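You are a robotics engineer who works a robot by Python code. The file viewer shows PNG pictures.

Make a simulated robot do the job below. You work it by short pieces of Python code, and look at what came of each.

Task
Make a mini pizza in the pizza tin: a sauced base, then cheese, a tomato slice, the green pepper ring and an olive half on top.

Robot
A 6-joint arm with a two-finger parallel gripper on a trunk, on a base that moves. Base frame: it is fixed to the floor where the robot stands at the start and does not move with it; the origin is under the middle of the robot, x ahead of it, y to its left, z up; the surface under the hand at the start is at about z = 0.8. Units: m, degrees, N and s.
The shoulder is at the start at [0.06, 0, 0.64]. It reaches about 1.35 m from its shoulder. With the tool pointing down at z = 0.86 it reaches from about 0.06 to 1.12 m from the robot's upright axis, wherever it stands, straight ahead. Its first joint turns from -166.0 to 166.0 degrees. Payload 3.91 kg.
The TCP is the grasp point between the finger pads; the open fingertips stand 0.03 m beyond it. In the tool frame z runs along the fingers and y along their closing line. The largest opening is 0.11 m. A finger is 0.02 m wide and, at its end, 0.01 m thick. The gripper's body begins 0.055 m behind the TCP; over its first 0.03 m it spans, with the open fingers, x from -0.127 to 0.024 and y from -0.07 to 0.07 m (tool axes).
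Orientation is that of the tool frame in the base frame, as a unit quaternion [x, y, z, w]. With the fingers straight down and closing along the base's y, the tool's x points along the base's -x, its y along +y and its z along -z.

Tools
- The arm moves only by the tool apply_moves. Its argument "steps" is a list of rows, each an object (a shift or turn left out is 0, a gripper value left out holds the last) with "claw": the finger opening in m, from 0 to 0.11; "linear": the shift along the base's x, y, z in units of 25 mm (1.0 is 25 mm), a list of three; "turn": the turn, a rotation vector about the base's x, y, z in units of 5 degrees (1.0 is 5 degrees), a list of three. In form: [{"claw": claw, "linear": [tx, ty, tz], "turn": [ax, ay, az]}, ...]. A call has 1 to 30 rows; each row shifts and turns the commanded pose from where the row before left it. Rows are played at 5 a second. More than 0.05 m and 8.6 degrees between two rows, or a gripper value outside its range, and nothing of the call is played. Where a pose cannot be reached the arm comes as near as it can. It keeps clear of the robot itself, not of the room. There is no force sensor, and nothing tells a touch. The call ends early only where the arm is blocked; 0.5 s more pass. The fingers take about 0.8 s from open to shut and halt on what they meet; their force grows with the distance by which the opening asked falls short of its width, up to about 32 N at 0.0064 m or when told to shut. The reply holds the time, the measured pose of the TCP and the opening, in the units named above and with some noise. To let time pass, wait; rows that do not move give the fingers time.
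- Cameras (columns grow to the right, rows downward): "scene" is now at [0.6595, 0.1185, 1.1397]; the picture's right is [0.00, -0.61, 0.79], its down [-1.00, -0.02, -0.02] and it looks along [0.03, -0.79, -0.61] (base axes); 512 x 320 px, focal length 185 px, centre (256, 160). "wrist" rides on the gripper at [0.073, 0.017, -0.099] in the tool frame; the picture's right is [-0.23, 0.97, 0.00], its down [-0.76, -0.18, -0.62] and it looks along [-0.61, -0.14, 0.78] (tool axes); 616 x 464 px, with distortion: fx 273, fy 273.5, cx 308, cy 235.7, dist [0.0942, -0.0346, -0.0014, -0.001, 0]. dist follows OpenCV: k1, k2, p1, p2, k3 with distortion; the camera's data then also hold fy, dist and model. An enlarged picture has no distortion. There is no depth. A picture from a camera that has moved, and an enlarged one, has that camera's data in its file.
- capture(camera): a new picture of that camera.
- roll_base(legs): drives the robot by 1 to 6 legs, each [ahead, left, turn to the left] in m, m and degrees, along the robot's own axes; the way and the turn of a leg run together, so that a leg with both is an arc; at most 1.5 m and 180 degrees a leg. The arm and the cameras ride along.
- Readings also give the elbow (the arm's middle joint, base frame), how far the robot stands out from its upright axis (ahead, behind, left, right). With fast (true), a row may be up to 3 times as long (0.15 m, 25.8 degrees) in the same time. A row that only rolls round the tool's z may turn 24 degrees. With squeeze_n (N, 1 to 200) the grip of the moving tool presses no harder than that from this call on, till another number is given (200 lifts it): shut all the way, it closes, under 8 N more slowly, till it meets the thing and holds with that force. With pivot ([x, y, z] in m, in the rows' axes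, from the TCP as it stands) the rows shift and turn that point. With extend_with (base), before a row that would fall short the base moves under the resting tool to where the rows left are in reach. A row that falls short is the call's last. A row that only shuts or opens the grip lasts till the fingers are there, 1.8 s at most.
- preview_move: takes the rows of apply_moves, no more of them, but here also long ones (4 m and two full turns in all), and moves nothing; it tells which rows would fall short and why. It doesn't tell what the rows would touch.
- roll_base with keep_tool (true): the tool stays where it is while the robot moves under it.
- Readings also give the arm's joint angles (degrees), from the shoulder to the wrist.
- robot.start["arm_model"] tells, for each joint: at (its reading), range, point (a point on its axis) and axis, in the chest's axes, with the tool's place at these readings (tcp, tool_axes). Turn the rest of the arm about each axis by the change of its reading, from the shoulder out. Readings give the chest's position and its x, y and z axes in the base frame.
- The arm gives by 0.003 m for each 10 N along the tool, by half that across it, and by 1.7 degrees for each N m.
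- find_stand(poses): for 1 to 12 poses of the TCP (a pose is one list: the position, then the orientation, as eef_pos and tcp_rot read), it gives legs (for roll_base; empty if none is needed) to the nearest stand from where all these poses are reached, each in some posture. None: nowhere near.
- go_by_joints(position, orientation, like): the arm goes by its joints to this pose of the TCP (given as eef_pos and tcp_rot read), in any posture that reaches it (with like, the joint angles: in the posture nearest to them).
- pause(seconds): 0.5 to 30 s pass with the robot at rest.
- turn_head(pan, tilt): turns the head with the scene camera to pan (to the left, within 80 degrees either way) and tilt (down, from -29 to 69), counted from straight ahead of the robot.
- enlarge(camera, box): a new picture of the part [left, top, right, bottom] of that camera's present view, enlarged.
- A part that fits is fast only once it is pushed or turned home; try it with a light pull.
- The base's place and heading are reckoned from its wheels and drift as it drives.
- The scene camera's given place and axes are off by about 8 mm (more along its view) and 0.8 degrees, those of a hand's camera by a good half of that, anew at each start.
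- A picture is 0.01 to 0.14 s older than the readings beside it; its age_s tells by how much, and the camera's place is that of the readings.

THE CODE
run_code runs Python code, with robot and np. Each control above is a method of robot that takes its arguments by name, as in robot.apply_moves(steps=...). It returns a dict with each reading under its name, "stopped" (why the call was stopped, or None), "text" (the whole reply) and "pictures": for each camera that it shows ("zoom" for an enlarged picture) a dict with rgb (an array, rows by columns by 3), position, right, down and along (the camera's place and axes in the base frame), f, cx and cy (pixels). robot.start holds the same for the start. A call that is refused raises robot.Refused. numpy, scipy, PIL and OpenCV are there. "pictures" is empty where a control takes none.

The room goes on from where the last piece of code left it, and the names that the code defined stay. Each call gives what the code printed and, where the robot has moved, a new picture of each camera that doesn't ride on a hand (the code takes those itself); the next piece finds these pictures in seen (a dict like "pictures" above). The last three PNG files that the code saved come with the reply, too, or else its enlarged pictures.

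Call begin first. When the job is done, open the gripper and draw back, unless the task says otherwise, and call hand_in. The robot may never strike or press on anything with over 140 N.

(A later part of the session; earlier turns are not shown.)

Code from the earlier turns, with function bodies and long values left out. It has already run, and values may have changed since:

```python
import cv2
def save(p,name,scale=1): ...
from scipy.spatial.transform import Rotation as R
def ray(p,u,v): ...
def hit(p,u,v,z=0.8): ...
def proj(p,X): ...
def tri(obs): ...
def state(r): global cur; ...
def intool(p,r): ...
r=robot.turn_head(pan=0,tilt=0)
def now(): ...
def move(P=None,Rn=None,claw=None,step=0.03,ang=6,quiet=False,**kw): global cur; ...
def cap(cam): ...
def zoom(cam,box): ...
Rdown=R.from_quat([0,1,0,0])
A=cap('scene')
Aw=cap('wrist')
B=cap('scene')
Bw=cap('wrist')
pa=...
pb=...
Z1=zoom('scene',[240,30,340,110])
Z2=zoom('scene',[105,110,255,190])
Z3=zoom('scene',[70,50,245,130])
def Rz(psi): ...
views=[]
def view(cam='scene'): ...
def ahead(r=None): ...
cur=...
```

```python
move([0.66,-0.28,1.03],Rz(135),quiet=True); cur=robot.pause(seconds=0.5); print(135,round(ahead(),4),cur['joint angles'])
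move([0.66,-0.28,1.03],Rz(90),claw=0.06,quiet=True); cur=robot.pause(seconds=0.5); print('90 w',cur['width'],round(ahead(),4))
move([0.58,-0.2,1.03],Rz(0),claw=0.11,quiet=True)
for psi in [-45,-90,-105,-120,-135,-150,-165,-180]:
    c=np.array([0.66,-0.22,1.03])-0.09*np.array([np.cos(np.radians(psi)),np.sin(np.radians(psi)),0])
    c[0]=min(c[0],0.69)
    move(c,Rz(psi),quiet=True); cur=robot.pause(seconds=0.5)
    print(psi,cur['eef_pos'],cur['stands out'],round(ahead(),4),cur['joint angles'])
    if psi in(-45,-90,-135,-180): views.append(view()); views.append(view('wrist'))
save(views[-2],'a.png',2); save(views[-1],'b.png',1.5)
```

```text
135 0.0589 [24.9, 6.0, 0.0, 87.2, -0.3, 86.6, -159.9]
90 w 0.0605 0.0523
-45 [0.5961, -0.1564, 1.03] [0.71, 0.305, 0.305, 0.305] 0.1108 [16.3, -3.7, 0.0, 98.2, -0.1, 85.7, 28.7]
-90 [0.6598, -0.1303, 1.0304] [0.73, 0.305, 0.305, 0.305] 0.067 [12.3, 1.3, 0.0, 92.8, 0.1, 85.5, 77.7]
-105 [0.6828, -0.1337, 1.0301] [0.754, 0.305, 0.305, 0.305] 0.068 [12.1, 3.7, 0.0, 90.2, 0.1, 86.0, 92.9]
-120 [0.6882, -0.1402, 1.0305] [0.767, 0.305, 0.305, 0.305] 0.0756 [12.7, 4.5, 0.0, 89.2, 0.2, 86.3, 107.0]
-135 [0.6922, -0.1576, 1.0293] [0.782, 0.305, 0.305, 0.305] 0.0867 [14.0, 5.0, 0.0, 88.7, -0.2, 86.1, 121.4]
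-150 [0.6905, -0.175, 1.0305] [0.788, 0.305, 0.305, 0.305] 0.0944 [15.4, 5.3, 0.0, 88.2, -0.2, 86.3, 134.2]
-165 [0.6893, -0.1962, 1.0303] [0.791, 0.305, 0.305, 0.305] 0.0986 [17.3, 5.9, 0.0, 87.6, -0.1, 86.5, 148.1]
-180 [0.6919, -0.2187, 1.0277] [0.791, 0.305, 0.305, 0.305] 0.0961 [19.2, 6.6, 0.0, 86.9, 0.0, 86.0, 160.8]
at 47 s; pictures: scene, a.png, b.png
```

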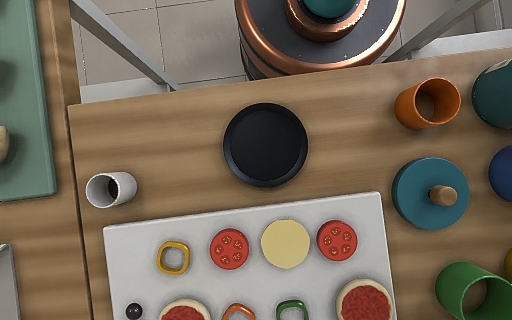

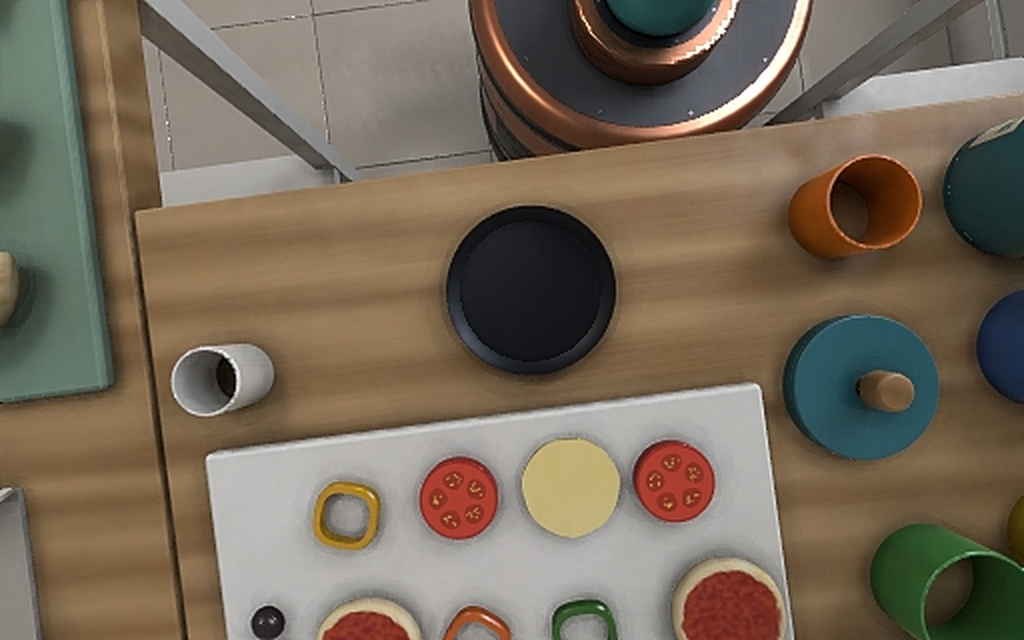

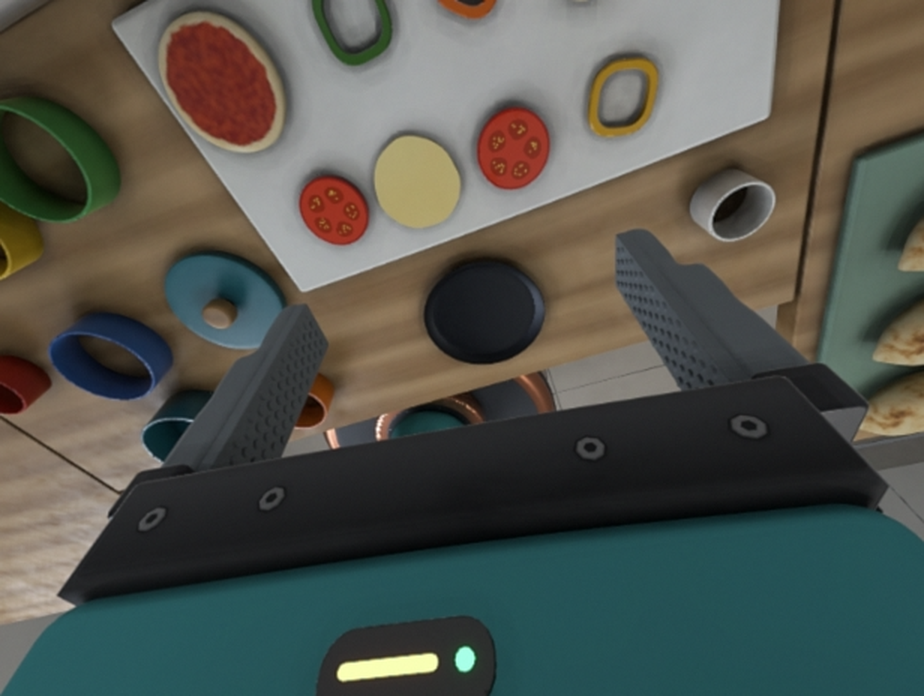

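```python
from scipy.optimize import least_squares
from scipy import ndimage as ndi
def ortho(p,c,half,res=0.0004,z=None):
    z=c[2] if z is None else z
    n=int(round(2*half/res)); g=(np.arange(n)-(n-1)/2)*res
    # image up = +x, image right = -y
    XX=c[0]-g[:,None]+0*g[None,:]; YY=c[1]-g[None,:]+0*g[:,None]
    W=np.stack([XX,YY,np.full_like(XX,z)],-1).reshape(-1,3)
    uv=proj(p,W).reshape(n,n,2).astype(np.float32)-0.5
    im=cv2.remap(p['rgb'],uv[...,0],uv[...,1],cv2.INTER_CUBIC,borderValue=(255,0,255))
    return im,W.reshape(n,n,3),uv
objs={'base1':([0.7627,-0.0915,0.819],0.034),'base2':([0.7898,-0.3194,0.819],0.034),'green':([0.7783,-0.1815,0.816],0.022),'orange':([0.784,-0.2509,0.816],0.023),
'ol1':([0.8054,-0.381,0.816],0.011),'ol2':([0.7705,-0.3842,0.816],0.011),'tom1':([0.6791,-0.125,0.817],0.025),'cheese':([0.6837,-0.1905,0.816],0.032),'tom2':([0.6906,-0.2619,0.817],0.025),'yel':([0.702,-0.3345,0.816],0.022)}
def detect(p,k):
    c,rad=objs[k]; im,W,uv=ortho(p,np.array(c),rad+0.012)
    hsv=cv2.cvtColor(im,cv2.COLOR_RGB2HSV).astype(float); f=im.astype(float)
    chroma=f.max(-1)-f.min(-1)
    if k.startswith('ol'): m=f.mean(-1)<80
    elif k=='cheese': m=(f[...,1]-f[...,2]>30)&(f[...,0]-f[...,1]<35)&(f[...,1]>120)
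    elif k.startswith('tom'): m=(f[...,0]-f[...,1]>45)
    elif k=='green': m=(f[...,1]-f[...,2]>16)&(f[...,1]-f[...,0]>10)
    elif k=='orange': m=(f[...,0]-f[...,2]>55)&(f[...,0]-f[...,1]>40)
    elif k=='yel': m=(f[...,1]-f[...,2]>40)
    else: return None
    m=ndi.binary_fill_holes(m); l,n=ndi.label(m); i=l[l.shape[0]//2,l.shape[1]//2]
    if i==0: return None
    m=l==i
    if m[0].any() or m[-1].any() or m[:,0].any() or m[:,-1].any(): return None
    H,Wd=p['rgb'].shape[:2]; u=uv[m]
    if u[:,0].min()<2 or u[:,1].min()<2 or u[:,0].max()>Wd-3 or u[:,1].max()>H-3: return None
    X=W[m].mean(0); return X,np.sqrt(m.sum()/np.pi)*0.0004
for p_,cm in((A,'scene'),(B,'scene'),(Aw,'wrist'),(Bw,'wrist')): 
    p_['cam']=cm
allv=[A,B,Aw,Bw]+views
obs=[]
for i,p in enumerate(allv):
    s=''
    for k in objs:
        d=detect(p,k)
        if d is None: continue
        obs.append((i,k,proj(p,d[0])[0],d[1])); s+=' %s(%.1f,%.1f,r%.1f)'%(k,*(1000*(d[0]-objs[k][0]))[:2],d[1]*1000)
    print(i,p['cam'],s)
```

```text
0 scene  green(0.8,-1.2,r22.2) orange(1.1,-1.8,r22.3) ol1(1.3,-2.6,r11.3) ol2(1.7,-3.2,r11.1) tom1(0.1,-0.6,r25.5) cheese(-0.3,-1.1,r31.5) tom2(-0.2,-2.5,r26.1) yel(0.4,-2.8,r22.6)
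1 scene  green(-0.3,1.2,r22.0) orange(0.3,0.6,r21.9) ol1(0.0,-0.9,r9.9) ol2(0.4,-1.4,r9.8) tom1(-1.1,2.9,r25.8) cheese(-1.3,1.2,r31.5) tom2(-1.2,0.7,r25.5) yel(-0.6,-0.2,r21.8)
2 wrist  green(5.9,0.6,r22.2) orange(7.0,0.4,r22.0) tom1(5.8,0.8,r25.5) cheese(5.0,1.1,r31.2) tom2(6.9,5.8,r22.6)
3 wrist  green(2.2,0.2,r21.3) orange(3.2,1.0,r21.1) ol1(3.5,1.4,r10.6) ol2(4.1,1.0,r10.4) tom1(-2.9,3.0,r20.6) cheese(3.4,-11.1,r22.8) tom2(3.1,1.1,r25.1) yel(3.6,1.7,r21.3)
4 scene  green(0.2,0.3,r22.1) orange(0.8,-0.5,r22.0) ol1(0.6,-1.5,r10.5) ol2(0.9,-2.2,r10.3) tom1(-0.7,1.8,r25.7) cheese(-0.9,0.3,r31.4) tom2(-0.8,-0.9,r25.6) yel(-0.2,-1.5,r22.1)
5 wrist  green(4.1,-1.1,r21.8) orange(5.2,-0.6,r21.6) ol1(5.6,-0.7,r10.8) ol2(6.0,-0.9,r10.7) tom1(4.6,-6.2,r21.9) cheese(3.6,-0.8,r30.7) tom2(4.6,-0.2,r25.5) yel(5.2,0.1,r21.9)
6 scene  green(2.5,-0.8,r22.0) orange(3.1,-1.6,r22.1) ol1(3.3,-3.2,r10.6) ol2(3.5,-3.8,r10.5) tom1(1.6,0.6,r25.6) cheese(1.4,-0.8,r31.4) tom2(1.5,-2.1,r25.7) yel(2.1,-3.0,r22.2)
7 wrist  green(5.4,2.2,r21.8) orange(6.1,2.8,r21.9) tom1(5.7,1.8,r25.4) cheese(4.7,1.7,r31.0) tom2(5.5,2.8,r25.5) yel(5.8,3.4,r21.9)
8 scene  green(5.1,-0.6,r22.1) orange(5.8,-1.4,r22.1) ol1(6.3,-3.5,r10.8) ol2(6.3,-4.0,r10.6) tom1(4.2,0.7,r25.5) cheese(3.9,-0.6,r31.4) tom2(4.1,-1.9,r25.7) yel(4.7,-2.9,r22.3)
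9 wrist  green(4.9,2.4,r21.5) orange(5.3,3.1,r21.4) ol1(4.4,3.6,r10.1) ol2(5.1,3.2,r9.9) tom1(5.8,2.3,r25.1) cheese(4.8,1.9,r30.5) tom2(5.1,3.1,r25.0) yel(5.3,3.9,r21.4)
10 scene  green(7.3,0.8,r22.3) orange(8.1,-0.2,r22.3) ol1(8.9,-2.6,r10.9) ol2(8.7,-3.1,r10.7) tom1(6.3,2.0,r25.6) cheese(6.1,0.8,r31.4) tom2(6.2,-0.6,r25.7) yel(6.9,-1.6,r22.4)
11 wrist  green(4.5,6.3,r21.7) orange(4.7,6.3,r21.5) ol1(3.6,6.0,r9.7) ol2(4.3,5.7,r9.6) tom1(5.0,6.8,r25.3) cheese(4.3,5.5,r30.7) tom2(4.3,6.4,r25.0) yel(4.4,6.7,r21.3)
12 scene  green(8.7,2.1,r22.4) orange(9.7,0.9,r22.3) tom1(7.5,3.3,r25.7) cheese(7.0,2.1,r31.5) tom2(7.5,0.8,r25.9) yel(8.1,-0.4,r22.5)
13 wrist  orange(2.3,8.4,r21.4) tom1(2.5,8.9,r25.4) cheese(2.3,7.6,r30.8) tom2(2.2,8.4,r25.0) yel(2.6,8.8,r21.3)
14 scene  green(9.4,3.5,r22.7) orange(10.3,2.3,r22.7) tom1(8.1,4.7,r25.8) cheese(7.6,3.3,r31.6) tom2(8.2,2.1,r26.0) yel(8.8,1.0,r22.6)
15 wrist  green(1.1,8.5,r21.7) orange(1.4,8.3,r21.3) tom1(1.5,9.4,r25.3) cheese(1.3,7.9,r30.7) tom2(1.1,8.5,r24.9) yel(1.5,8.8,r21.2)
16 scene  green(-1.3,3.7,r22.2) orange(-0.9,2.9,r22.1) ol1(-1.5,2.0,r10.3) ol2(-1.0,1.6,r10.1) tom1(-2.4,5.4,r25.8) cheese(-2.6,3.7,r31.5) tom2(-2.5,2.6,r25.5) yel(-2.0,2.0,r22.0)
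17 wrist  orange(1.7,0.0,r21.6) tom1(2.0,-0.4,r24.9) cheese(1.2,0.3,r30.8) tom2(2.0,-0.1,r25.5) yel(2.6,0.0,r21.9)
18 scene  green(0.1,7.4,r22.4) orange(0.5,6.4,r22.2) ol1(-0.2,5.3,r10.4) ol2(0.1,4.9,r10.2) tom1(-1.1,9.1,r25.9) cheese(-1.3,7.2,r31.5) tom2(-1.2,6.1,r25.5) yel(-0.8,5.5,r22.0)
19 wrist  green(-2.2,0.9,r21.5) ol1(-1.8,2.9,r10.9) ol2(-0.7,2.3,r10.6) tom1(-0.8,0.3,r24.8) cheese(-1.2,1.2,r30.6) tom2(-1.4,0.9,r25.2) yel(-1.0,1.8,r21.6)
20 scene  green(4.4,9.4,r22.7) orange(4.7,8.3,r22.6) ol1(4.2,6.6,r10.8) ol2(4.2,6.2,r10.5) cheese(2.4,9.1,r31.7) tom2(2.8,8.1,r25.8) yel(3.1,7.2,r22.2)
21 wrist  orange(-3.0,4.0,r21.2) ol1(-3.0,7.1,r10.4) ol2(-1.8,6.4,r10.2) tom1(-2.2,2.5,r24.7) cheese(-2.0,3.2,r30.5) tom2(-2.5,3.5,r24.9)
22 scene  tom1(7.2,9.8,r26.1) cheese(6.5,8.1,r31.8) tom2(7.0,7.0,r26.1) yel(7.4,5.9,r22.6)
23 wrist  tom1(-1.6,6.4,r25.1) cheese(-1.4,5.9,r30.8) tom2(-1.9,6.3,r24.8) yel(-1.3,7.2,r21.3)
at 47 s; pictures: none, as the robot has not moved
```

```python
def corr(p,x):
    q=dict(p); M=np.stack([p['right'],p['down'],p['along']],1)
    U,_,Vt=np.linalg.svd(M); M=U@Vt
    M2=M@R.from_rotvec(x[:3]).as_matrix()
    q['right'],q['down'],q['along']=M2.T; q['position']=np.array(p['position'])+M@x[3:6]
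    return q
names=list(dict.fromkeys(o[1] for o in obs))
medr={k:np.median([o[3] for o in obs if o[1]==k]) for k in names}
good=[o for o in obs if abs(o[3]-medr[o[1]])<0.0012]
def resid(x):
    cs={'scene':x[:6],'wrist':x[6:12]}; out=[]
    cv_=[corr(p,cs[p['cam']]) for p in allv]
    for i,k,uv,_ in good:
        j=names.index(k); X=x[12+3*j:15+3*j]
        out+=list((hit(cv_[i],uv[0],uv[1],X[2])-X)[:2]/0.0005)
    out+=list(x[:3]/0.014)+list(x[3:6]/0.008)+list(x[6:9]/0.009)+list(x[9:12]/0.005)
    return np.array(out)
x0=np.concatenate([np.zeros(12)]+[objs[k][0] for k in names])
sol=least_squares(resid,x0,loss='soft_l1',x_scale=0.001)
x=sol.x; print(np.degrees(x[:3]),x[3:6],np.degrees(x[6:9]),x[9:12]); print('rms mm',np.sqrt(np.mean(sol.fun[:-12]**2))*0.5)
cov=np.linalg.inv(sol.jac.T@sol.jac); sd=np.sqrt(np.diag(cov))
CAL={'scene':x[:6].copy(),'wrist':x[6:12].copy()}
POS={}
for j,k in enumerate(names): POS[k]=x[12+3*j:15+3*j]; print(k,POS[k],sd[12+3*j:15+3*j],medr[k])
print(sd[:12])
```

```text
[ 0.4181 -0.0275  0.423 ] [-0.0034 -0.0011  0.0068] [0.4222 0.2232 0.5636] [-0.0003 -0.0014 -0.0013]
rms mm 0.48518063759828284
green [ 0.7802 -0.179   0.8132] [0.0003 0.0002 0.0045] 0.02210010609387223
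orange [ 0.7857 -0.2482  0.8135] [0.0003 0.0002 0.0045] 0.021984579395145767
ol1 [ 0.8069 -0.3791  0.8117] [0.0004 0.0004 0.0045] 0.010561050332178152
ol2 [ 0.7725 -0.3825  0.8116] [0.0003 0.0004 0.0045] 0.010351610506820246
tom1 [ 0.6818 -0.1217  0.8151] [0.0002 0.0002 0.0045] 0.025488384517377116
cheese [ 0.6857 -0.1872  0.8125] [0.0001 0.0001 0.0045] 0.031301415695293294
tom2 [ 0.6919 -0.2586  0.8148] [0.0002 0.0002 0.0045] 0.02548787827349555
yel [ 0.7033 -0.3309  0.8132] [0.0002 0.0002 0.0045] 0.02192829101732384
[0.0011 0.0008 0.0011 0.0002 0.0003 0.0045 0.0015 0.0017 0.0012 0.0006
 0.0028 0.0035]
at 47 s; pictures: none, as the robot has not moved
```

```python
move([0.64,-0.2,1.03],Rz(-90),quiet=True)
move([0.60,-0.22,1.03],Rz(0),quiet=True)
def tilt(axis,a,psi): return R.from_rotvec(np.array(axis,float)*a,degrees=True)*Rz(psi)
for P,Rn in [([0.62,-0.30,1.0],tilt([1,0,0],28,0)),([0.62,-0.14,1.0],tilt([1,0,0],-28,0)),([0.58,-0.22,1.0],tilt([0,1,0],-22,0)),([0.64,-0.22,1.0],tilt([0,1,0],25,0))]:
    move(P,Rn); cur=robot.pause(seconds=0.6)
    allv.append(view()); allv.append(view('wrist'))
move([0.60,-0.22,1.0],Rz(0))
def fit():
    global good,CAL,POS,sol,x
    obs=[]
    for i,p in enumerate(allv):
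        for k in objs:
            d=detect(p,k)
            if d is not None: obs.append((i,k,proj(p,d[0])[0],d[1]))
    good=[o for o in obs if abs(o[3]-medr[o[1]])<0.0012]
    sol=least_squares(resid,x0,loss='soft_l1',x_scale=0.001); x=sol.x
    print(np.degrees(x[:3]),x[3:6],np.degrees(x[6:9]),x[9:12]); print('rms mm',np.sqrt(np.mean(sol.fun[:-12]**2))*0.5,len(good))
    sd=np.sqrt(np.diag(np.linalg.inv(sol.jac.T@sol.jac)))
    CAL={'scene':x[:6].copy(),'wrist':x[6:12].copy()}
    for j,k in enumerate(names): POS[k]=x[12+3*j:15+3*j].copy(); print(k,POS[k],sd[12+3*j:15+3*j])
fit()
save(allv[-4],'a.png',2); save(allv[-8],'b.png',2)
```

```text
at [0.6189, -0.2996, 1.0006] err [-0.0011  0.0004  0.0006] ang 0.27 w 0.11 t 56.6
at [0.6201, -0.1398, 0.9983] err [ 0.0001  0.0002 -0.0017] ang 0.55 w 0.11 t 59.6
at [0.5805, -0.2202, 1.0024] err [ 0.0005 -0.0002  0.0024] ang 0.27 w 0.11 t 62.0
at [0.6374, -0.2211, 1.0005] err [-0.0026 -0.0011  0.0005] ang 0.31 w 0.11 t 64.8
at [0.6018, -0.2195, 1.0016] err [0.0018 0.0005 0.0016] ang 0.28 w 0.11 t 67.1
[ 0.4015 -0.0448  0.3678] [-0.0033 -0.0011  0.0024] [0.4647 0.206  0.4925] [-0.0001  0.0016 -0.0045]
rms mm 0.5233849051023668 210
green [ 0.7803 -0.1789  0.8174] [0.0002 0.0002 0.0004]
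orange [ 0.7858 -0.2481  0.8177] [0.0003 0.0002 0.0004]
ol1 [ 0.807  -0.3788  0.816 ] [0.0003 0.0003 0.0005]
ol2 [ 0.7725 -0.3822  0.8162] [0.0003 0.0003 0.0004]
tom1 [ 0.6817 -0.1217  0.8194] [0.0001 0.0002 0.0003]
cheese [ 0.6856 -0.1872  0.8168] [0.0001 0.0001 0.0003]
tom2 [ 0.692  -0.2585  0.8191] [0.0001 0.0001 0.0003]
yel [ 0.7034 -0.3309  0.8175] [0.0002 0.0002 0.0004]
at 67 s; pictures: scene, a.png, b.png
```

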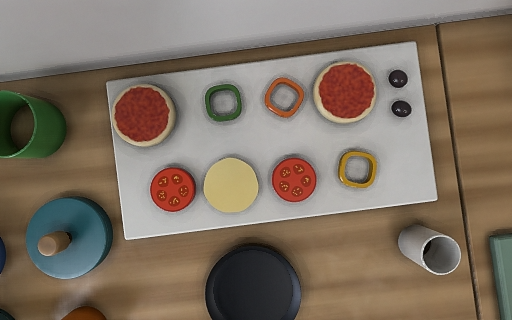

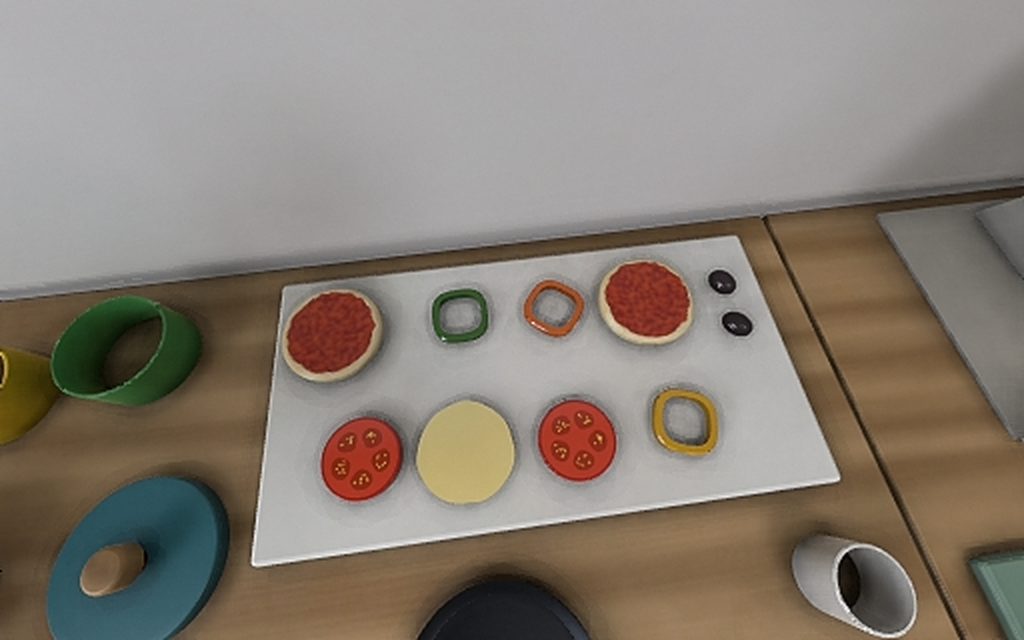

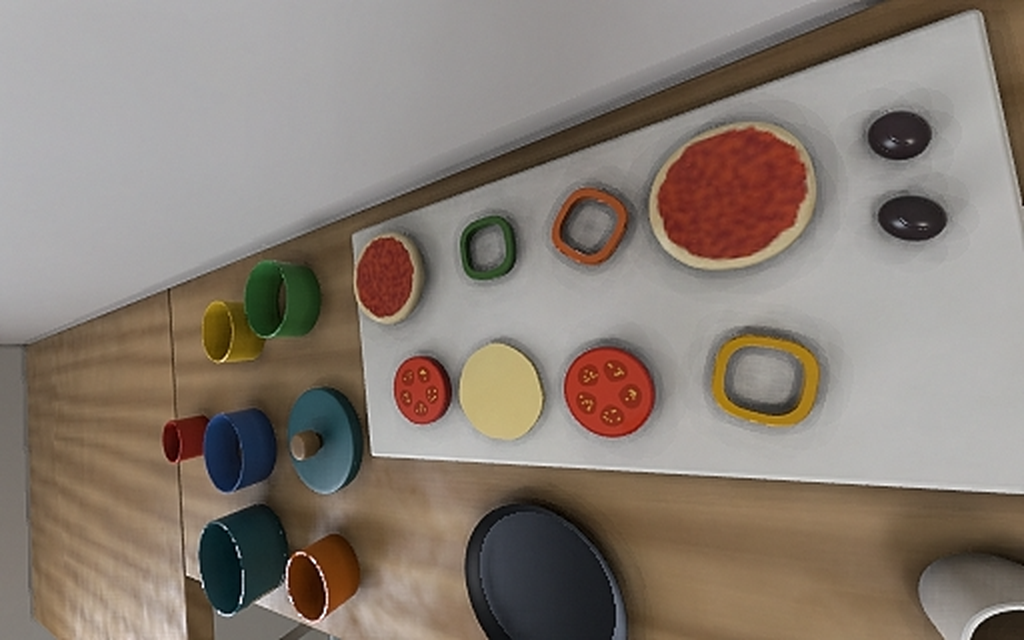

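```python
def C(p): return corr(p,CAL[p['cam']])
def zv(cam,box):
    p=dict(zoom(cam,box)); p['cam']=cam; return p
def edge_pts(p,c,rad,fn,rng=0.006,n=72,sign=1):
    out=[]; H,Wd=p['rgb'].shape[:2]; g=fn(p['rgb'].astype(np.float32))
    for a in np.linspace(0,2*np.pi,n,endpoint=False):
        rs=np.arange(rad-rng,rad+rng,0.0002); X=np.array(c)+np.outer(rs,[np.cos(a),np.sin(a),0])
        uv=proj(p,X)
        if uv.min()<2 or uv[:,0].max()>Wd-3 or uv[:,1].max()>H-3: continue
        v=ndi.map_coordinates(g,[uv[:,1]-0.5,uv[:,0]-0.5],order=1); d=sign*np.gradient(ndi.gaussian_filter1d(v,2))
        out.append(uv[np.argmax(d)])
    return np.array(out)
def fitcircle(ps,c,rad,fn,sign,rng=0.005):
    for it in range(2):
        E=[(p,edge_pts(p,c,rad,fn,rng=rng,sign=sign)) for p in ps]
        D=[(np.array(p['position']),np.array([ray(p,*u) for u in e])) for p,e in E if len(e)>10]
        def f(q):
            o=[]
            for O,d in D:
                X=O+d*((q[2]-O[2])/d[:,2])[:,None]; o+=list(np.linalg.norm(X[:,:2]-q[:2],axis=1)-q[3])
            return np.array(o)/0.0005
        s=least_squares(f,[*c,rad],loss='cauchy',x_scale=0.001); c,rad=s.x[:3],s.x[3]
    return c,rad,np.median(abs(s.fun))*0.5
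sv=[C(p) for p in allv if p['cam']=='scene']
print('tin rim',fitcircle(sv,[0.560,-0.213,0.815],0.055,lambda f:f[...,0]-f[...,2],1))
print('base1',fitcircle(sv,[0.765,-0.089,0.821],0.035,lambda f:f[...,0]-f[...,2],-1,0.003))
print('base2',fitcircle(sv,[0.792,-0.317,0.821],0.035,lambda f:f[...,0]-f[...,2],-1,0.003))
print('cheese',fitcircle(sv,POS['cheese'],0.031,lambda f:f[...,0]-f[...,2],-1,0.003))
# table back edge
a,b=C(A),C(B)
X,_=tri([(a,485,20),(b,352.5,20)]); print(X,_)
for p,uv in[(a,(0,83)),(a,(484,20)),(b,(0,65)),(b,(350,20.5))]: print(hit(p,*uv,0.801))
for k in['b1','b2','b3','b4','cup','knob','orangecup']: print(k,tri([(a,pa[k][0]/2,pa[k][1]/2),(b,pb[k][0]/2,pb[k][1]/2)]))
z=zv('scene',[180,220,330,320]); save(z,'a.png',2)
im,W,_=ortho(C(allv[4]),np.array([0.72,-0.22,0.815]),0.24,res=0.0005); save(im,'b.png')
```

```text
tin rim (array([ 0.5593, -0.2115,  0.8118]), np.float64(0.055662343298167466), np.float64(0.1958150256088191))
base1 (array([ 0.7663, -0.0883,  0.8177]), np.float64(0.035781492388214584), np.float64(0.3644234405308297))
base2 (array([ 0.7906, -0.3166,  0.8181]), np.float64(0.03529430260542177), np.float64(0.3758384371965462))
cheese (array([ 0.6858, -0.1871,  0.8169]), np.float64(0.03114968550923693), np.float64(0.20532906829059083))
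[ 0.8817 -0.4409  0.7986] [0.0001 0.0001]
[0.7911 0.2861 0.801 ]
[ 0.8797 -0.4364  0.801 ]
[0.8171 0.0891 0.801 ]
[ 0.8793 -0.436   0.801 ]
b1 (array([ 0.8073, -0.0406,  0.8119]), array([0.0002, 0.0002]))
b2 (array([ 0.8526, -0.4043,  0.8105]), array([0.0001, 0.0001]))
b3 (array([ 0.6676, -0.4253,  0.8111]), array([0.0001, 0.0001]))
b4 (array([ 0.6234, -0.0624,  0.8113]), array([0.0002, 0.0002]))
cup (array([ 0.6146, -0.4101,  0.8317]), array([0.0001, 0.0001]))
knob (array([0.6246, 0.0064, 0.8299]), array([0.0003, 0.0003]))
orangecup (array([ 0.5095, -0.0079,  0.8325]), array([0.0005, 0.0005]))
at 67 s; pictures: a.png, b.png
```

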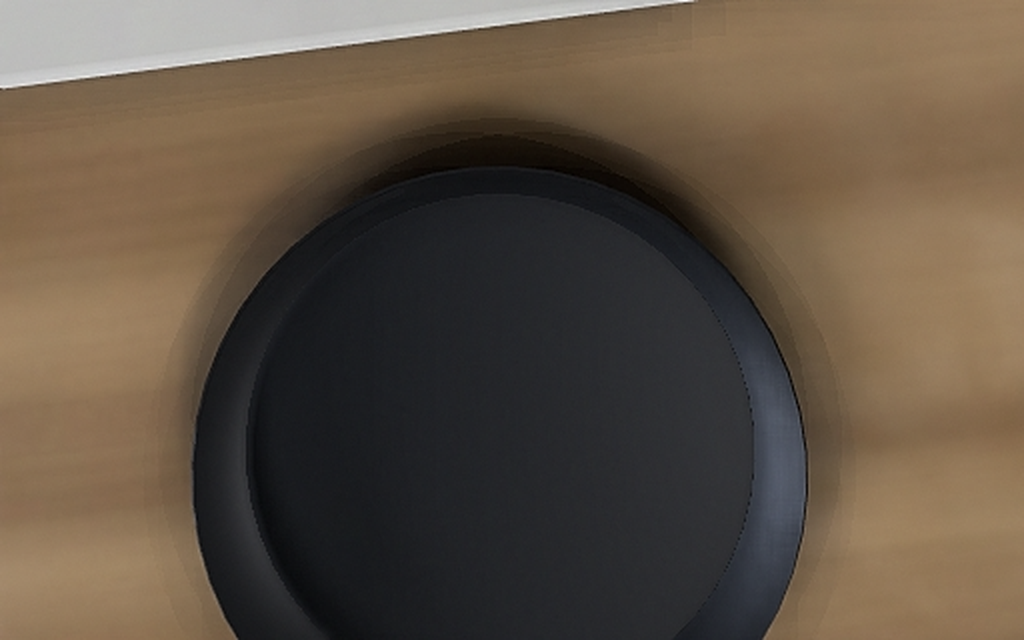

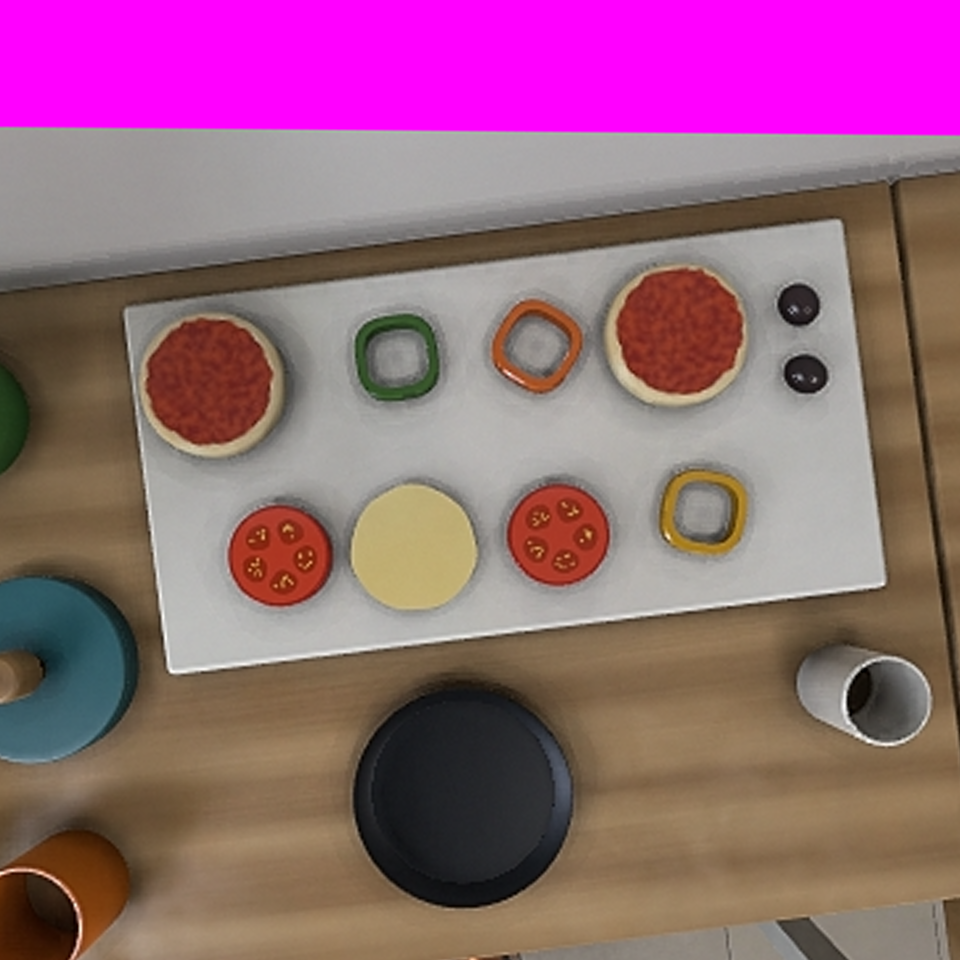

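```python
TIN=np.array([0.5593,-0.2115]); POS['base2']=np.array([0.7906,-0.3166,0.818]); POS['base1']=np.array([0.7663,-0.0883,0.818])
move([0.70,-0.29,0.95],Rz(98))
tips=[]
for w in (0.11,0.07,0.03):
    cur=robot.apply_moves(steps=[{"claw":w}]*3); cur=robot.pause(seconds=0.5); p=view('wrist'); p['w']=cur['width']; tips.append(p); print(cur['width'],cur['eef_pos'],cur['tcp_rot'],round(ahead(),4))
for d in [[0,0,-0.0005]]*4+[[0,0,0.0005]]*4+[[0.0005,0,0]]*3+[[-0.0005,0,0]]*3:
    cur=robot.apply_moves(steps=[{"linear":[a/0.025 for a in d]}]); print(d,cur['eef_pos'],cur['tcp_rot'])
for p,n in zip(tips,'abc'): save(p['rgb'][120:320,160:480],n+'.png',3.5)
```

```text
at [0.7008, -0.2902, 0.9497] err [ 0.0008 -0.0002 -0.0003] ang 0.25 w 0.11 t 71.0
0.11 [0.7011, -0.29, 0.9496] [0.756, -0.655, -0.002, -0.001] 0.068
0.0699 [0.7009, -0.2908, 0.9495] [0.755, -0.655, 0.001, -0.003] 0.0552
0.0298 [0.7008, -0.2909, 0.95] [0.755, -0.655, 0.0, -0.004] 0.0553
[0, 0, -0.0005] [0.7008, -0.2909, 0.9499] [0.755, -0.655, 0.0, -0.004]
[0, 0, -0.0005] [0.7006, -0.291, 0.9494] [0.755, -0.655, 0.0, -0.004]
[0, 0, -0.0005] [0.6994, -0.2905, 0.9461] [0.755, -0.655, 0.0, -0.004]
[0, 0, -0.0005] [0.6999, -0.2884, 0.9469] [0.755, -0.655, 0.0, -0.004]
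[0, 0, 0.0005] [0.701, -0.2895, 0.9479] [0.755, -0.655, 0.0, -0.004]
[0, 0, 0.0005] [0.7009, -0.2896, 0.9482] [0.755, -0.655, 0.0, -0.004]
[0, 0, 0.0005] [0.7009, -0.2896, 0.9483] [0.755, -0.655, 0.0, -0.004]
[0, 0, 0.0005] [0.7004, -0.2895, 0.9496] [0.755, -0.655, 0.0, -0.004]
[0.0005, 0, 0] [0.7003, -0.2897, 0.95] [0.755, -0.655, 0.0, -0.004]
[0.0005, 0, 0] [0.6992, -0.2883, 0.9484] [0.755, -0.655, 0.0, -0.004]
[0.0005, 0, 0] [0.7006, -0.2891, 0.9485] [0.755, -0.655, 0.0, -0.004]
[-0.0005, 0, 0] [0.698, -0.2892, 0.9503] [0.755, -0.655, 0.0, -0.004]
[-0.0005, 0, 0] [0.698, -0.2892, 0.9502] [0.755, -0.655, 0.0, -0.004]
[-0.0005, 0, 0] [0.6981, -0.2892, 0.9502] [0.755, -0.655, 0.0, -0.004]
at 82 s; pictures: scene, a.png, b.png, c.png
```

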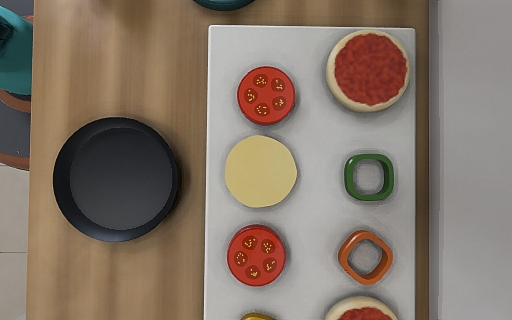

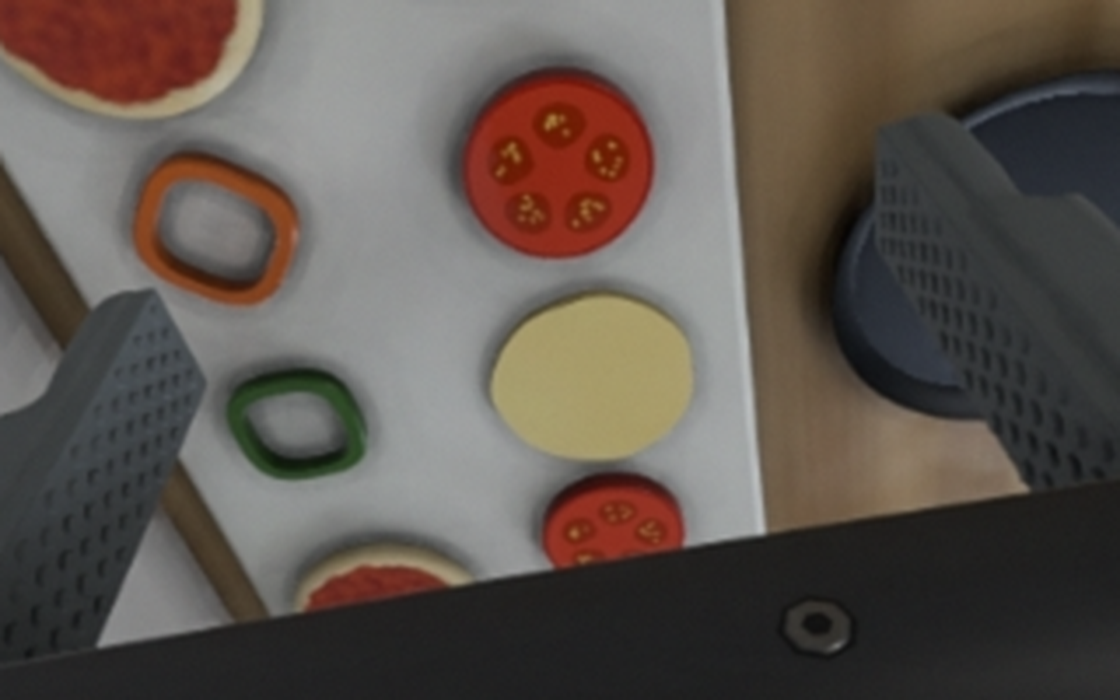

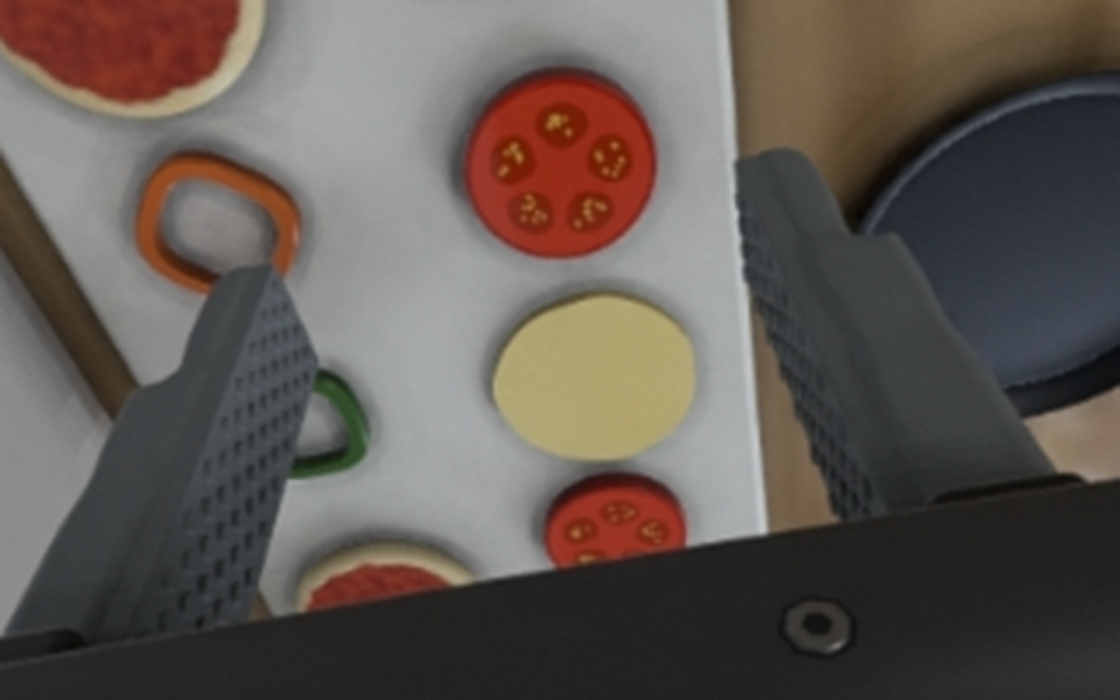

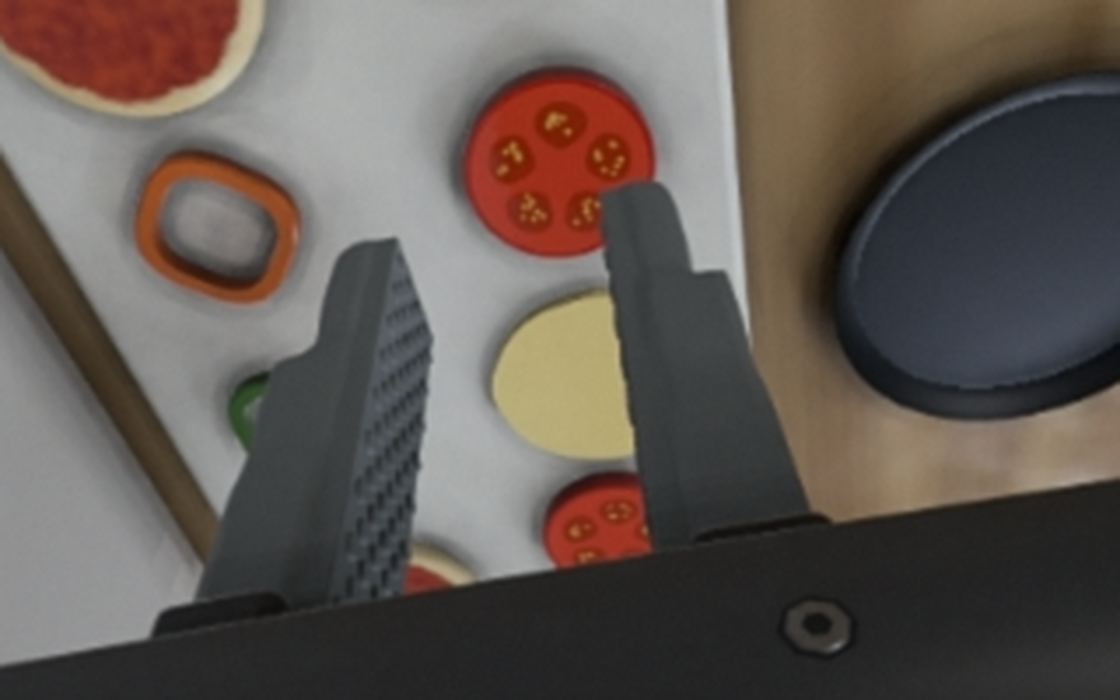

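```python
def toolcam(p):
    q=C(p); Rt=p['R'].as_matrix(); o=dict(q)
    o['position']=Rt.T@(q['position']-p['P'])
    for k in('right','down','along'): o[k]=Rt.T@q[k]
    return o
for nm,sg,px in [('L+x',-1,[(156,289),(272,264),(396,238)]),('L-x',-1,[(205,383),(318,360),(433,336)]),('R+x',1,[(878,129),(738,160),(603,193)])]:
    ob=[]
    for p,(u,v) in zip(tips,px):
        q=toolcam(p); q['position']=q['position']-np.array([0,sg*p['w']/2,0]); ob.append((q,160+u/3.5,120+v/3.5))
    print(nm,tri(ob))
print(toolcam(tips[0])['position'])
print(cur['text'])
```

```text
L+x (array([ 0.0113, -0.0007,  0.0253]), array([0.0003, 0.0002, 0.0002]))
L-x (array([-0.0053,  0.0005,  0.0224]), array([0.0003, 0.0005, 0.0002]))
R+x (array([0.0067, 0.0014, 0.0347]), array([0.0003, 0.0006, 0.0004]))
[ 0.0751  0.0157 -0.1044]
clock: 82.0
eef_pos: [0.6981, -0.2892, 0.9502]
tcp_rot: [0.755, -0.655, 0.0, -0.004]
width: 0.0298
joint angles: [24.5, 10.3, 0.0, 90.5, 0.5, 78.9, -122.7]
elbow: [0.2, -0.0643, 1.2163]
joints allow a turn about the tool's z of: [290.0, -50.0]
robot x, y, heading: [-0.0034, 0.002, 0.1]
stands out: [0.759, 0.305, 0.305, 0.392]
chest position: [0.0613, -0.0012, 0.6409]
chest axes: [[1.0, 0.0, -0.0036], [0.0, 1.0, 0.0012], [0.0036, -0.0012, 1.0]]
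head pan, tilt: [0.1, -0.1]
at 82 s; pictures: none, as the robot has not moved
```

```python
print(robot.preview_move(steps=[{"linear":[0,0,0]}])['text'])
# set an absolute commanded pose, then keep book of it
cmdP=np.array([0.738,-0.22,0.90]); cmdR=Rz(98)
move([0.738,-0.22,0.91],Rz(98),claw=0.006)
cur=robot.go_by_joints(position=list(cmdP),orientation=list(cmdR.as_quat()),like=cur['joint angles']); print(cur['text'])
```

```text
every row is in reach
at [0.7405, -0.2183, 0.9104] err [0.0025 0.0017 0.0004] ang 0.41 w 0.006 t 83.2
clock: 83.9
eef_pos: [0.7379, -0.219, 0.9003]
tcp_rot: [0.755, -0.655, -0.002, 0.001]
width: 0.006
joint angles: [17.9, 12.1, 0.0, 93.3, -0.1, 74.7, -116.0]
elbow: [0.2231, -0.053, 1.211]
robot x, y, heading: [-0.0034, 0.002, 0.1]
stands out: [0.799, 0.305, 0.305, 0.321]
chest position: [0.0615, -0.001, 0.6408]
chest axes: [[1.0, 0.0001, -0.0039], [-0.0001, 1.0, 0.001], [0.0039, -0.001, 1.0]]
head pan, tilt: [0.1, -0.1]
at 84 s; pictures: scene
```

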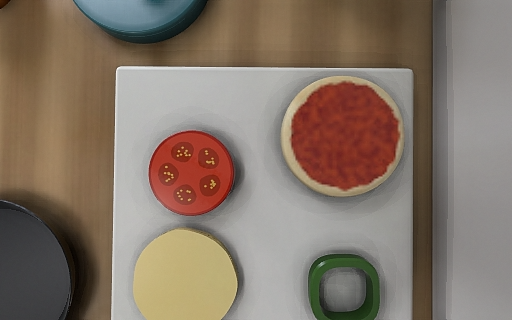

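```python
def go(P=None,Rn=None,claw=None,step=0.02,ang=6,quiet=False,tail=0,**kw):
    global cur,cmdP,cmdR
    P=cmdP.copy() if P is None else np.array(P,float); Rn=cmdR if Rn is None else Rn
    dv=(Rn*cmdR.inv()).as_rotvec(degrees=True); dp=P-cmdP
    n=int(max(1,np.ceil(np.linalg.norm(dp)/step-1e-9),np.ceil(np.linalg.norm(dv)/ang-1e-9)))
    row={"linear":list(map(float,dp/n/0.025)),"turn":list(map(float,dv/n/5))}
    if claw is not None: row['claw']=float(claw)
    rows=[row]*n+[{"linear":[0,0,0]}]*tail
    while rows:
        cur=robot.apply_moves(steps=rows[:30],**kw); rows=rows[30:]
        if cur['stopped']: print('STOPPED',cur['text']); raise RuntimeError('stopped')
    cmdP,cmdR=P,Rn
    if not quiet: rep()
def rep():
    print('cmd',cmdP,'err mm',np.round(1000*(np.array(cur['eef_pos'])-cmdP),1),'rot',np.round((R.from_quat(cur['tcp_rot'])*cmdR.inv()).as_rotvec(degrees=True),2),'w',cur['width'],'t',cur['clock'])
go([0.738,-0.22,0.856],step=0.012)
for z in [0.851,0.848,0.846,0.8445,0.843,0.8415,0.840,0.8385,0.837]:
    go([0.738,-0.22,z],tail=1)
    if cur['eef_pos'][2]-z>0.0025: break
pw=view('wrist'); save(pw['rgb'][120:320,160:480],'a.png',3.5)
go([0.738,-0.22,0.86],step=0.01)
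```

```text
cmd [ 0.738 -0.22   0.856] err mm [-0.3 -0.5  0.7] rot [-0.1   0.24  0.11] w 0.006 t 85.3
cmd [ 0.738 -0.22   0.851] err mm [-0.1  0.   0.8] rot [-0.1   0.24  0.11] w 0.006 t 85.9
cmd [ 0.738 -0.22   0.848] err mm [1.  1.3 0.2] rot [-0.1   0.24  0.11] w 0.006 t 86.4
cmd [ 0.738 -0.22   0.846] err mm [-0.3  0.4  0.7] rot [-0.1   0.24  0.11] w 0.006 t 86.9
cmd [ 0.738  -0.22    0.8445] err mm [-0.1 -0.3 -0.3] rot [0.06 0.25 0.11] w 0.006 t 87.6
cmd [ 0.738 -0.22   0.843] err mm [-0.4 -1.3  0.5] rot [-0.1   0.24  0.11] w 0.006 t 88.2
cmd [ 0.738  -0.22    0.8415] err mm [0.8 2.1 1.8] rot [-0.1   0.24  0.11] w 0.006 t 88.8
cmd [ 0.738 -0.22   0.84 ] err mm [0.9 2.3 3.2] rot [-0.1   0.24  0.11] w 0.0058 t 89.2
cmd [ 0.738 -0.22   0.86 ] err mm [-0.1  0.1  0.9] rot [0.06 0.25 0.11] w 0.0061 t 90.1
at 90 s; pictures: scene, a.png
```

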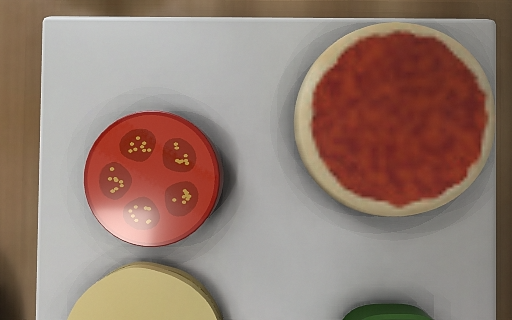

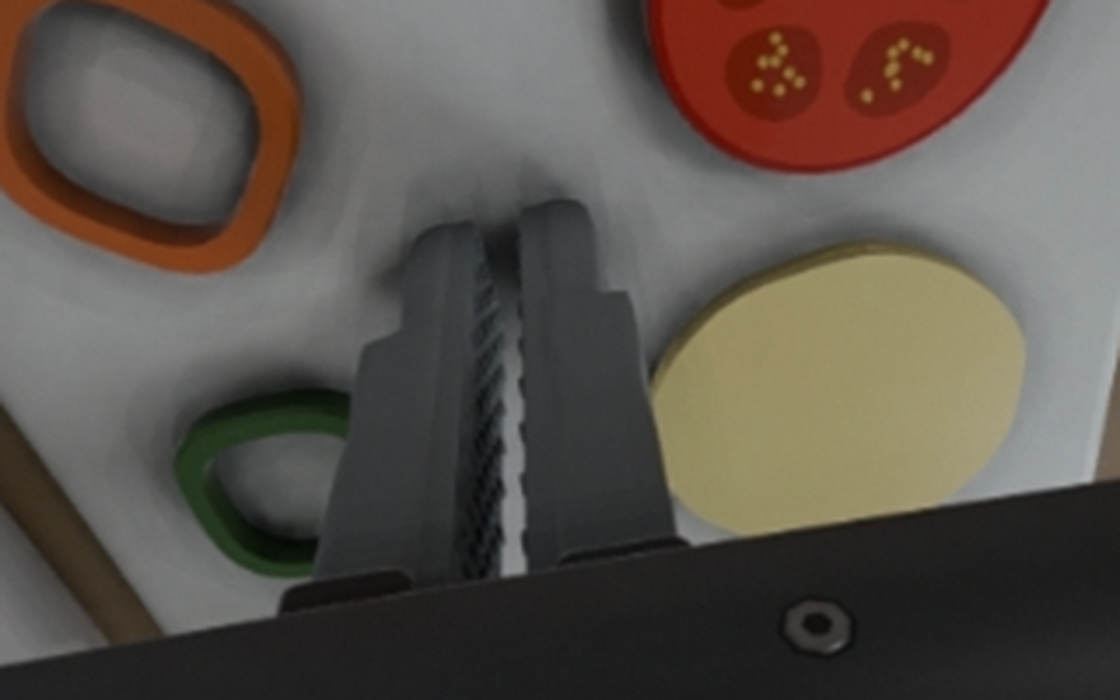

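```python
ZB=0.8433
zc=C(z_) if False else None
nW=np.array([0.9926,0.1217]); dW=0.8201
go([0.738,-0.22,0.89])
go([0.775,-0.3166,0.89],claw=0.086,tail=2)
print('ahead',ahead())
go([POS['base2'][0],POS['base2'][1],0.875],step=0.008,tail=2); print('ahead',ahead(),'to wall line',dW-nW@cmdP[:2])
def overlay(p,circles=(),pts=(),scale=2,crop=None):
    q=C(p); im=cv2.resize(p['rgb'],None,fx=scale,fy=scale,interpolation=cv2.INTER_CUBIC)
    for c,rad in circles:
        a=np.linspace(0,2*np.pi,48,endpoint=False); X=np.array(c)+rad*np.stack([np.cos(a),np.sin(a),0*a],1)
        for u in proj(q,X): cv2.circle(im,tuple(int(round(t*scale)) for t in u),1,(0,255,255),-1)
    for X in pts:
        u=proj(q,X)[0]; cv2.drawMarker(im,tuple(int(round(t*scale)) for t in u),(255,0,255),cv2.MARKER_CROSS,10,1)
    if crop: im=im[int(crop[1]*scale):int(crop[3]*scale),int(crop[0]*scale):int(crop[2]*scale)]
    return im
def tipcorners(z=None):
    P=np.array(cur['eef_pos']);Rn=R.from_quat(cur['tcp_rot']);o=[]
    for sy in(-1,1):
        for sx in(-1,1):
            for t in(0,0.01):
                X=P+Rn.apply([sx*0.01,sy*(cur['width']/2+t),0.031])
                if z is not None: X[2]=z
                o.append(X)
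    return o
pw=view('wrist'); save(overlay(pw,[(POS['base2'],0.0353)],tipcorners(0.8125),scale=2.5,crop=(100,40,520,340)),'a.png')
# tin floor height from the earlier views
g=lambda f:f.mean(-1)
for sg in(1,-1): print(fitcircle(sv,[0.5593,-0.2115,0.802],0.0474,g,sg,0.002))
```

```text
cmd [ 0.738 -0.22   0.89 ] err mm [ 0.  -1.7  1.5] rot [-0.01  0.16  0.11] w 0.0061 t 91.0
cmd [ 0.775  -0.3166  0.89  ] err mm [-2.  -0.9  1.1] rot [0.32 0.02 0.11] w 0.0855 t 92.7
ahead 0.05915881493742792
cmd [ 0.7906 -0.3166  0.875 ] err mm [0.7 0.7 1.3] rot [ 0.25 -0.06  0.11] w 0.0855 t 93.8
ahead 0.05785605028452934 to wall line 0.07388066000000004
(array([ 0.56  , -0.2115,  0.8033]), np.float64(0.04710208213825989), np.float64(0.7375977135775785))
(array([ 0.5591, -0.2108,  0.8047]), np.float64(0.04742993652286845), np.float64(0.7329099878314038))
at 94 s; pictures: scene, a.png
```

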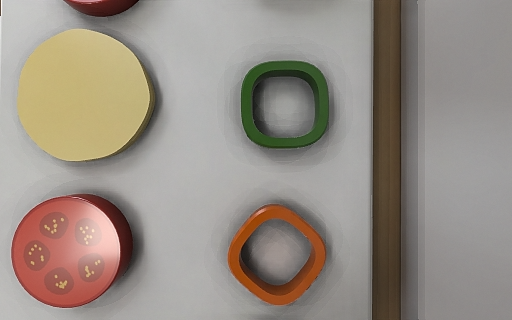

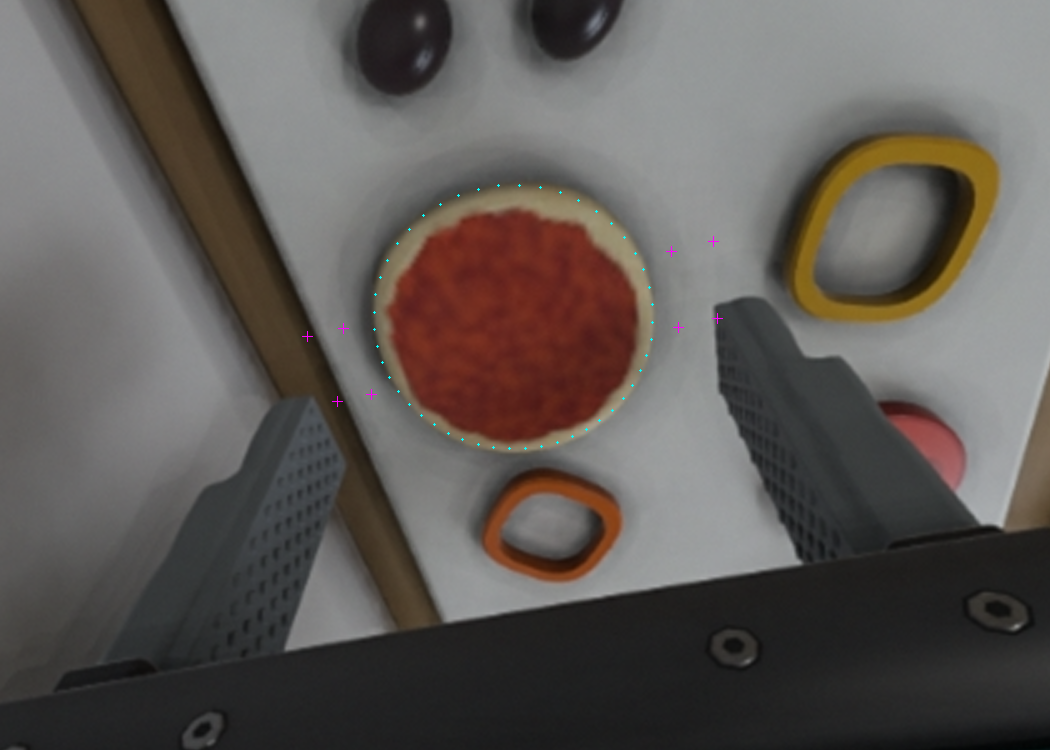

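```python
bx,by=POS['base2'][:2]
go([bx,by,0.853],step=0.008,tail=1)
go([bx,by,0.8455],step=0.003,tail=2)
save(view('wrist')['rgb'][60:340,120:520],'a.png',2.5)
cur=robot.apply_moves(steps=[{"claw":0.0}],squeeze_n=6); rep()
cur=robot.pause(seconds=0.8); rep(); zg=cur['eef_pos'][2]
save(view('wrist')['rgb'][60:340,120:520],'b.png',2.5)
go([bx-0.004,by,0.875],step=0.006,tail=1)
save(view('wrist')['rgb'][60:340,120:520],'c.png',2.5)
```

```text
cmd [ 0.7906 -0.3166  0.853 ] err mm [ 0.6 -0.9  0.8] rot [ 0.25 -0.06  0.11] w 0.0855 t 94.9
cmd [ 0.7906 -0.3166  0.8455] err mm [1.2 1.1 0.4] rot [ 0.25 -0.06  0.11] w 0.0855 t 96.0
cmd [ 0.7906 -0.3166  0.8455] err mm [ 0.1 -0.3  1.1] rot [0.15 0.17 0.19] w 0.0698 t 97.6
cmd [ 0.7906 -0.3166  0.8455] err mm [ 0.1 -0.3  1. ] rot [0.15 0.17 0.19] w 0.0698 t 98.4
cmd [ 0.7866 -0.3166  0.875 ] err mm [-0.3 -1.5 -0.9] rot [0.15 0.17 0.19] w 0.0698 t 99.9
at 100 s; pictures: scene, a.png, b.png, c.png
```

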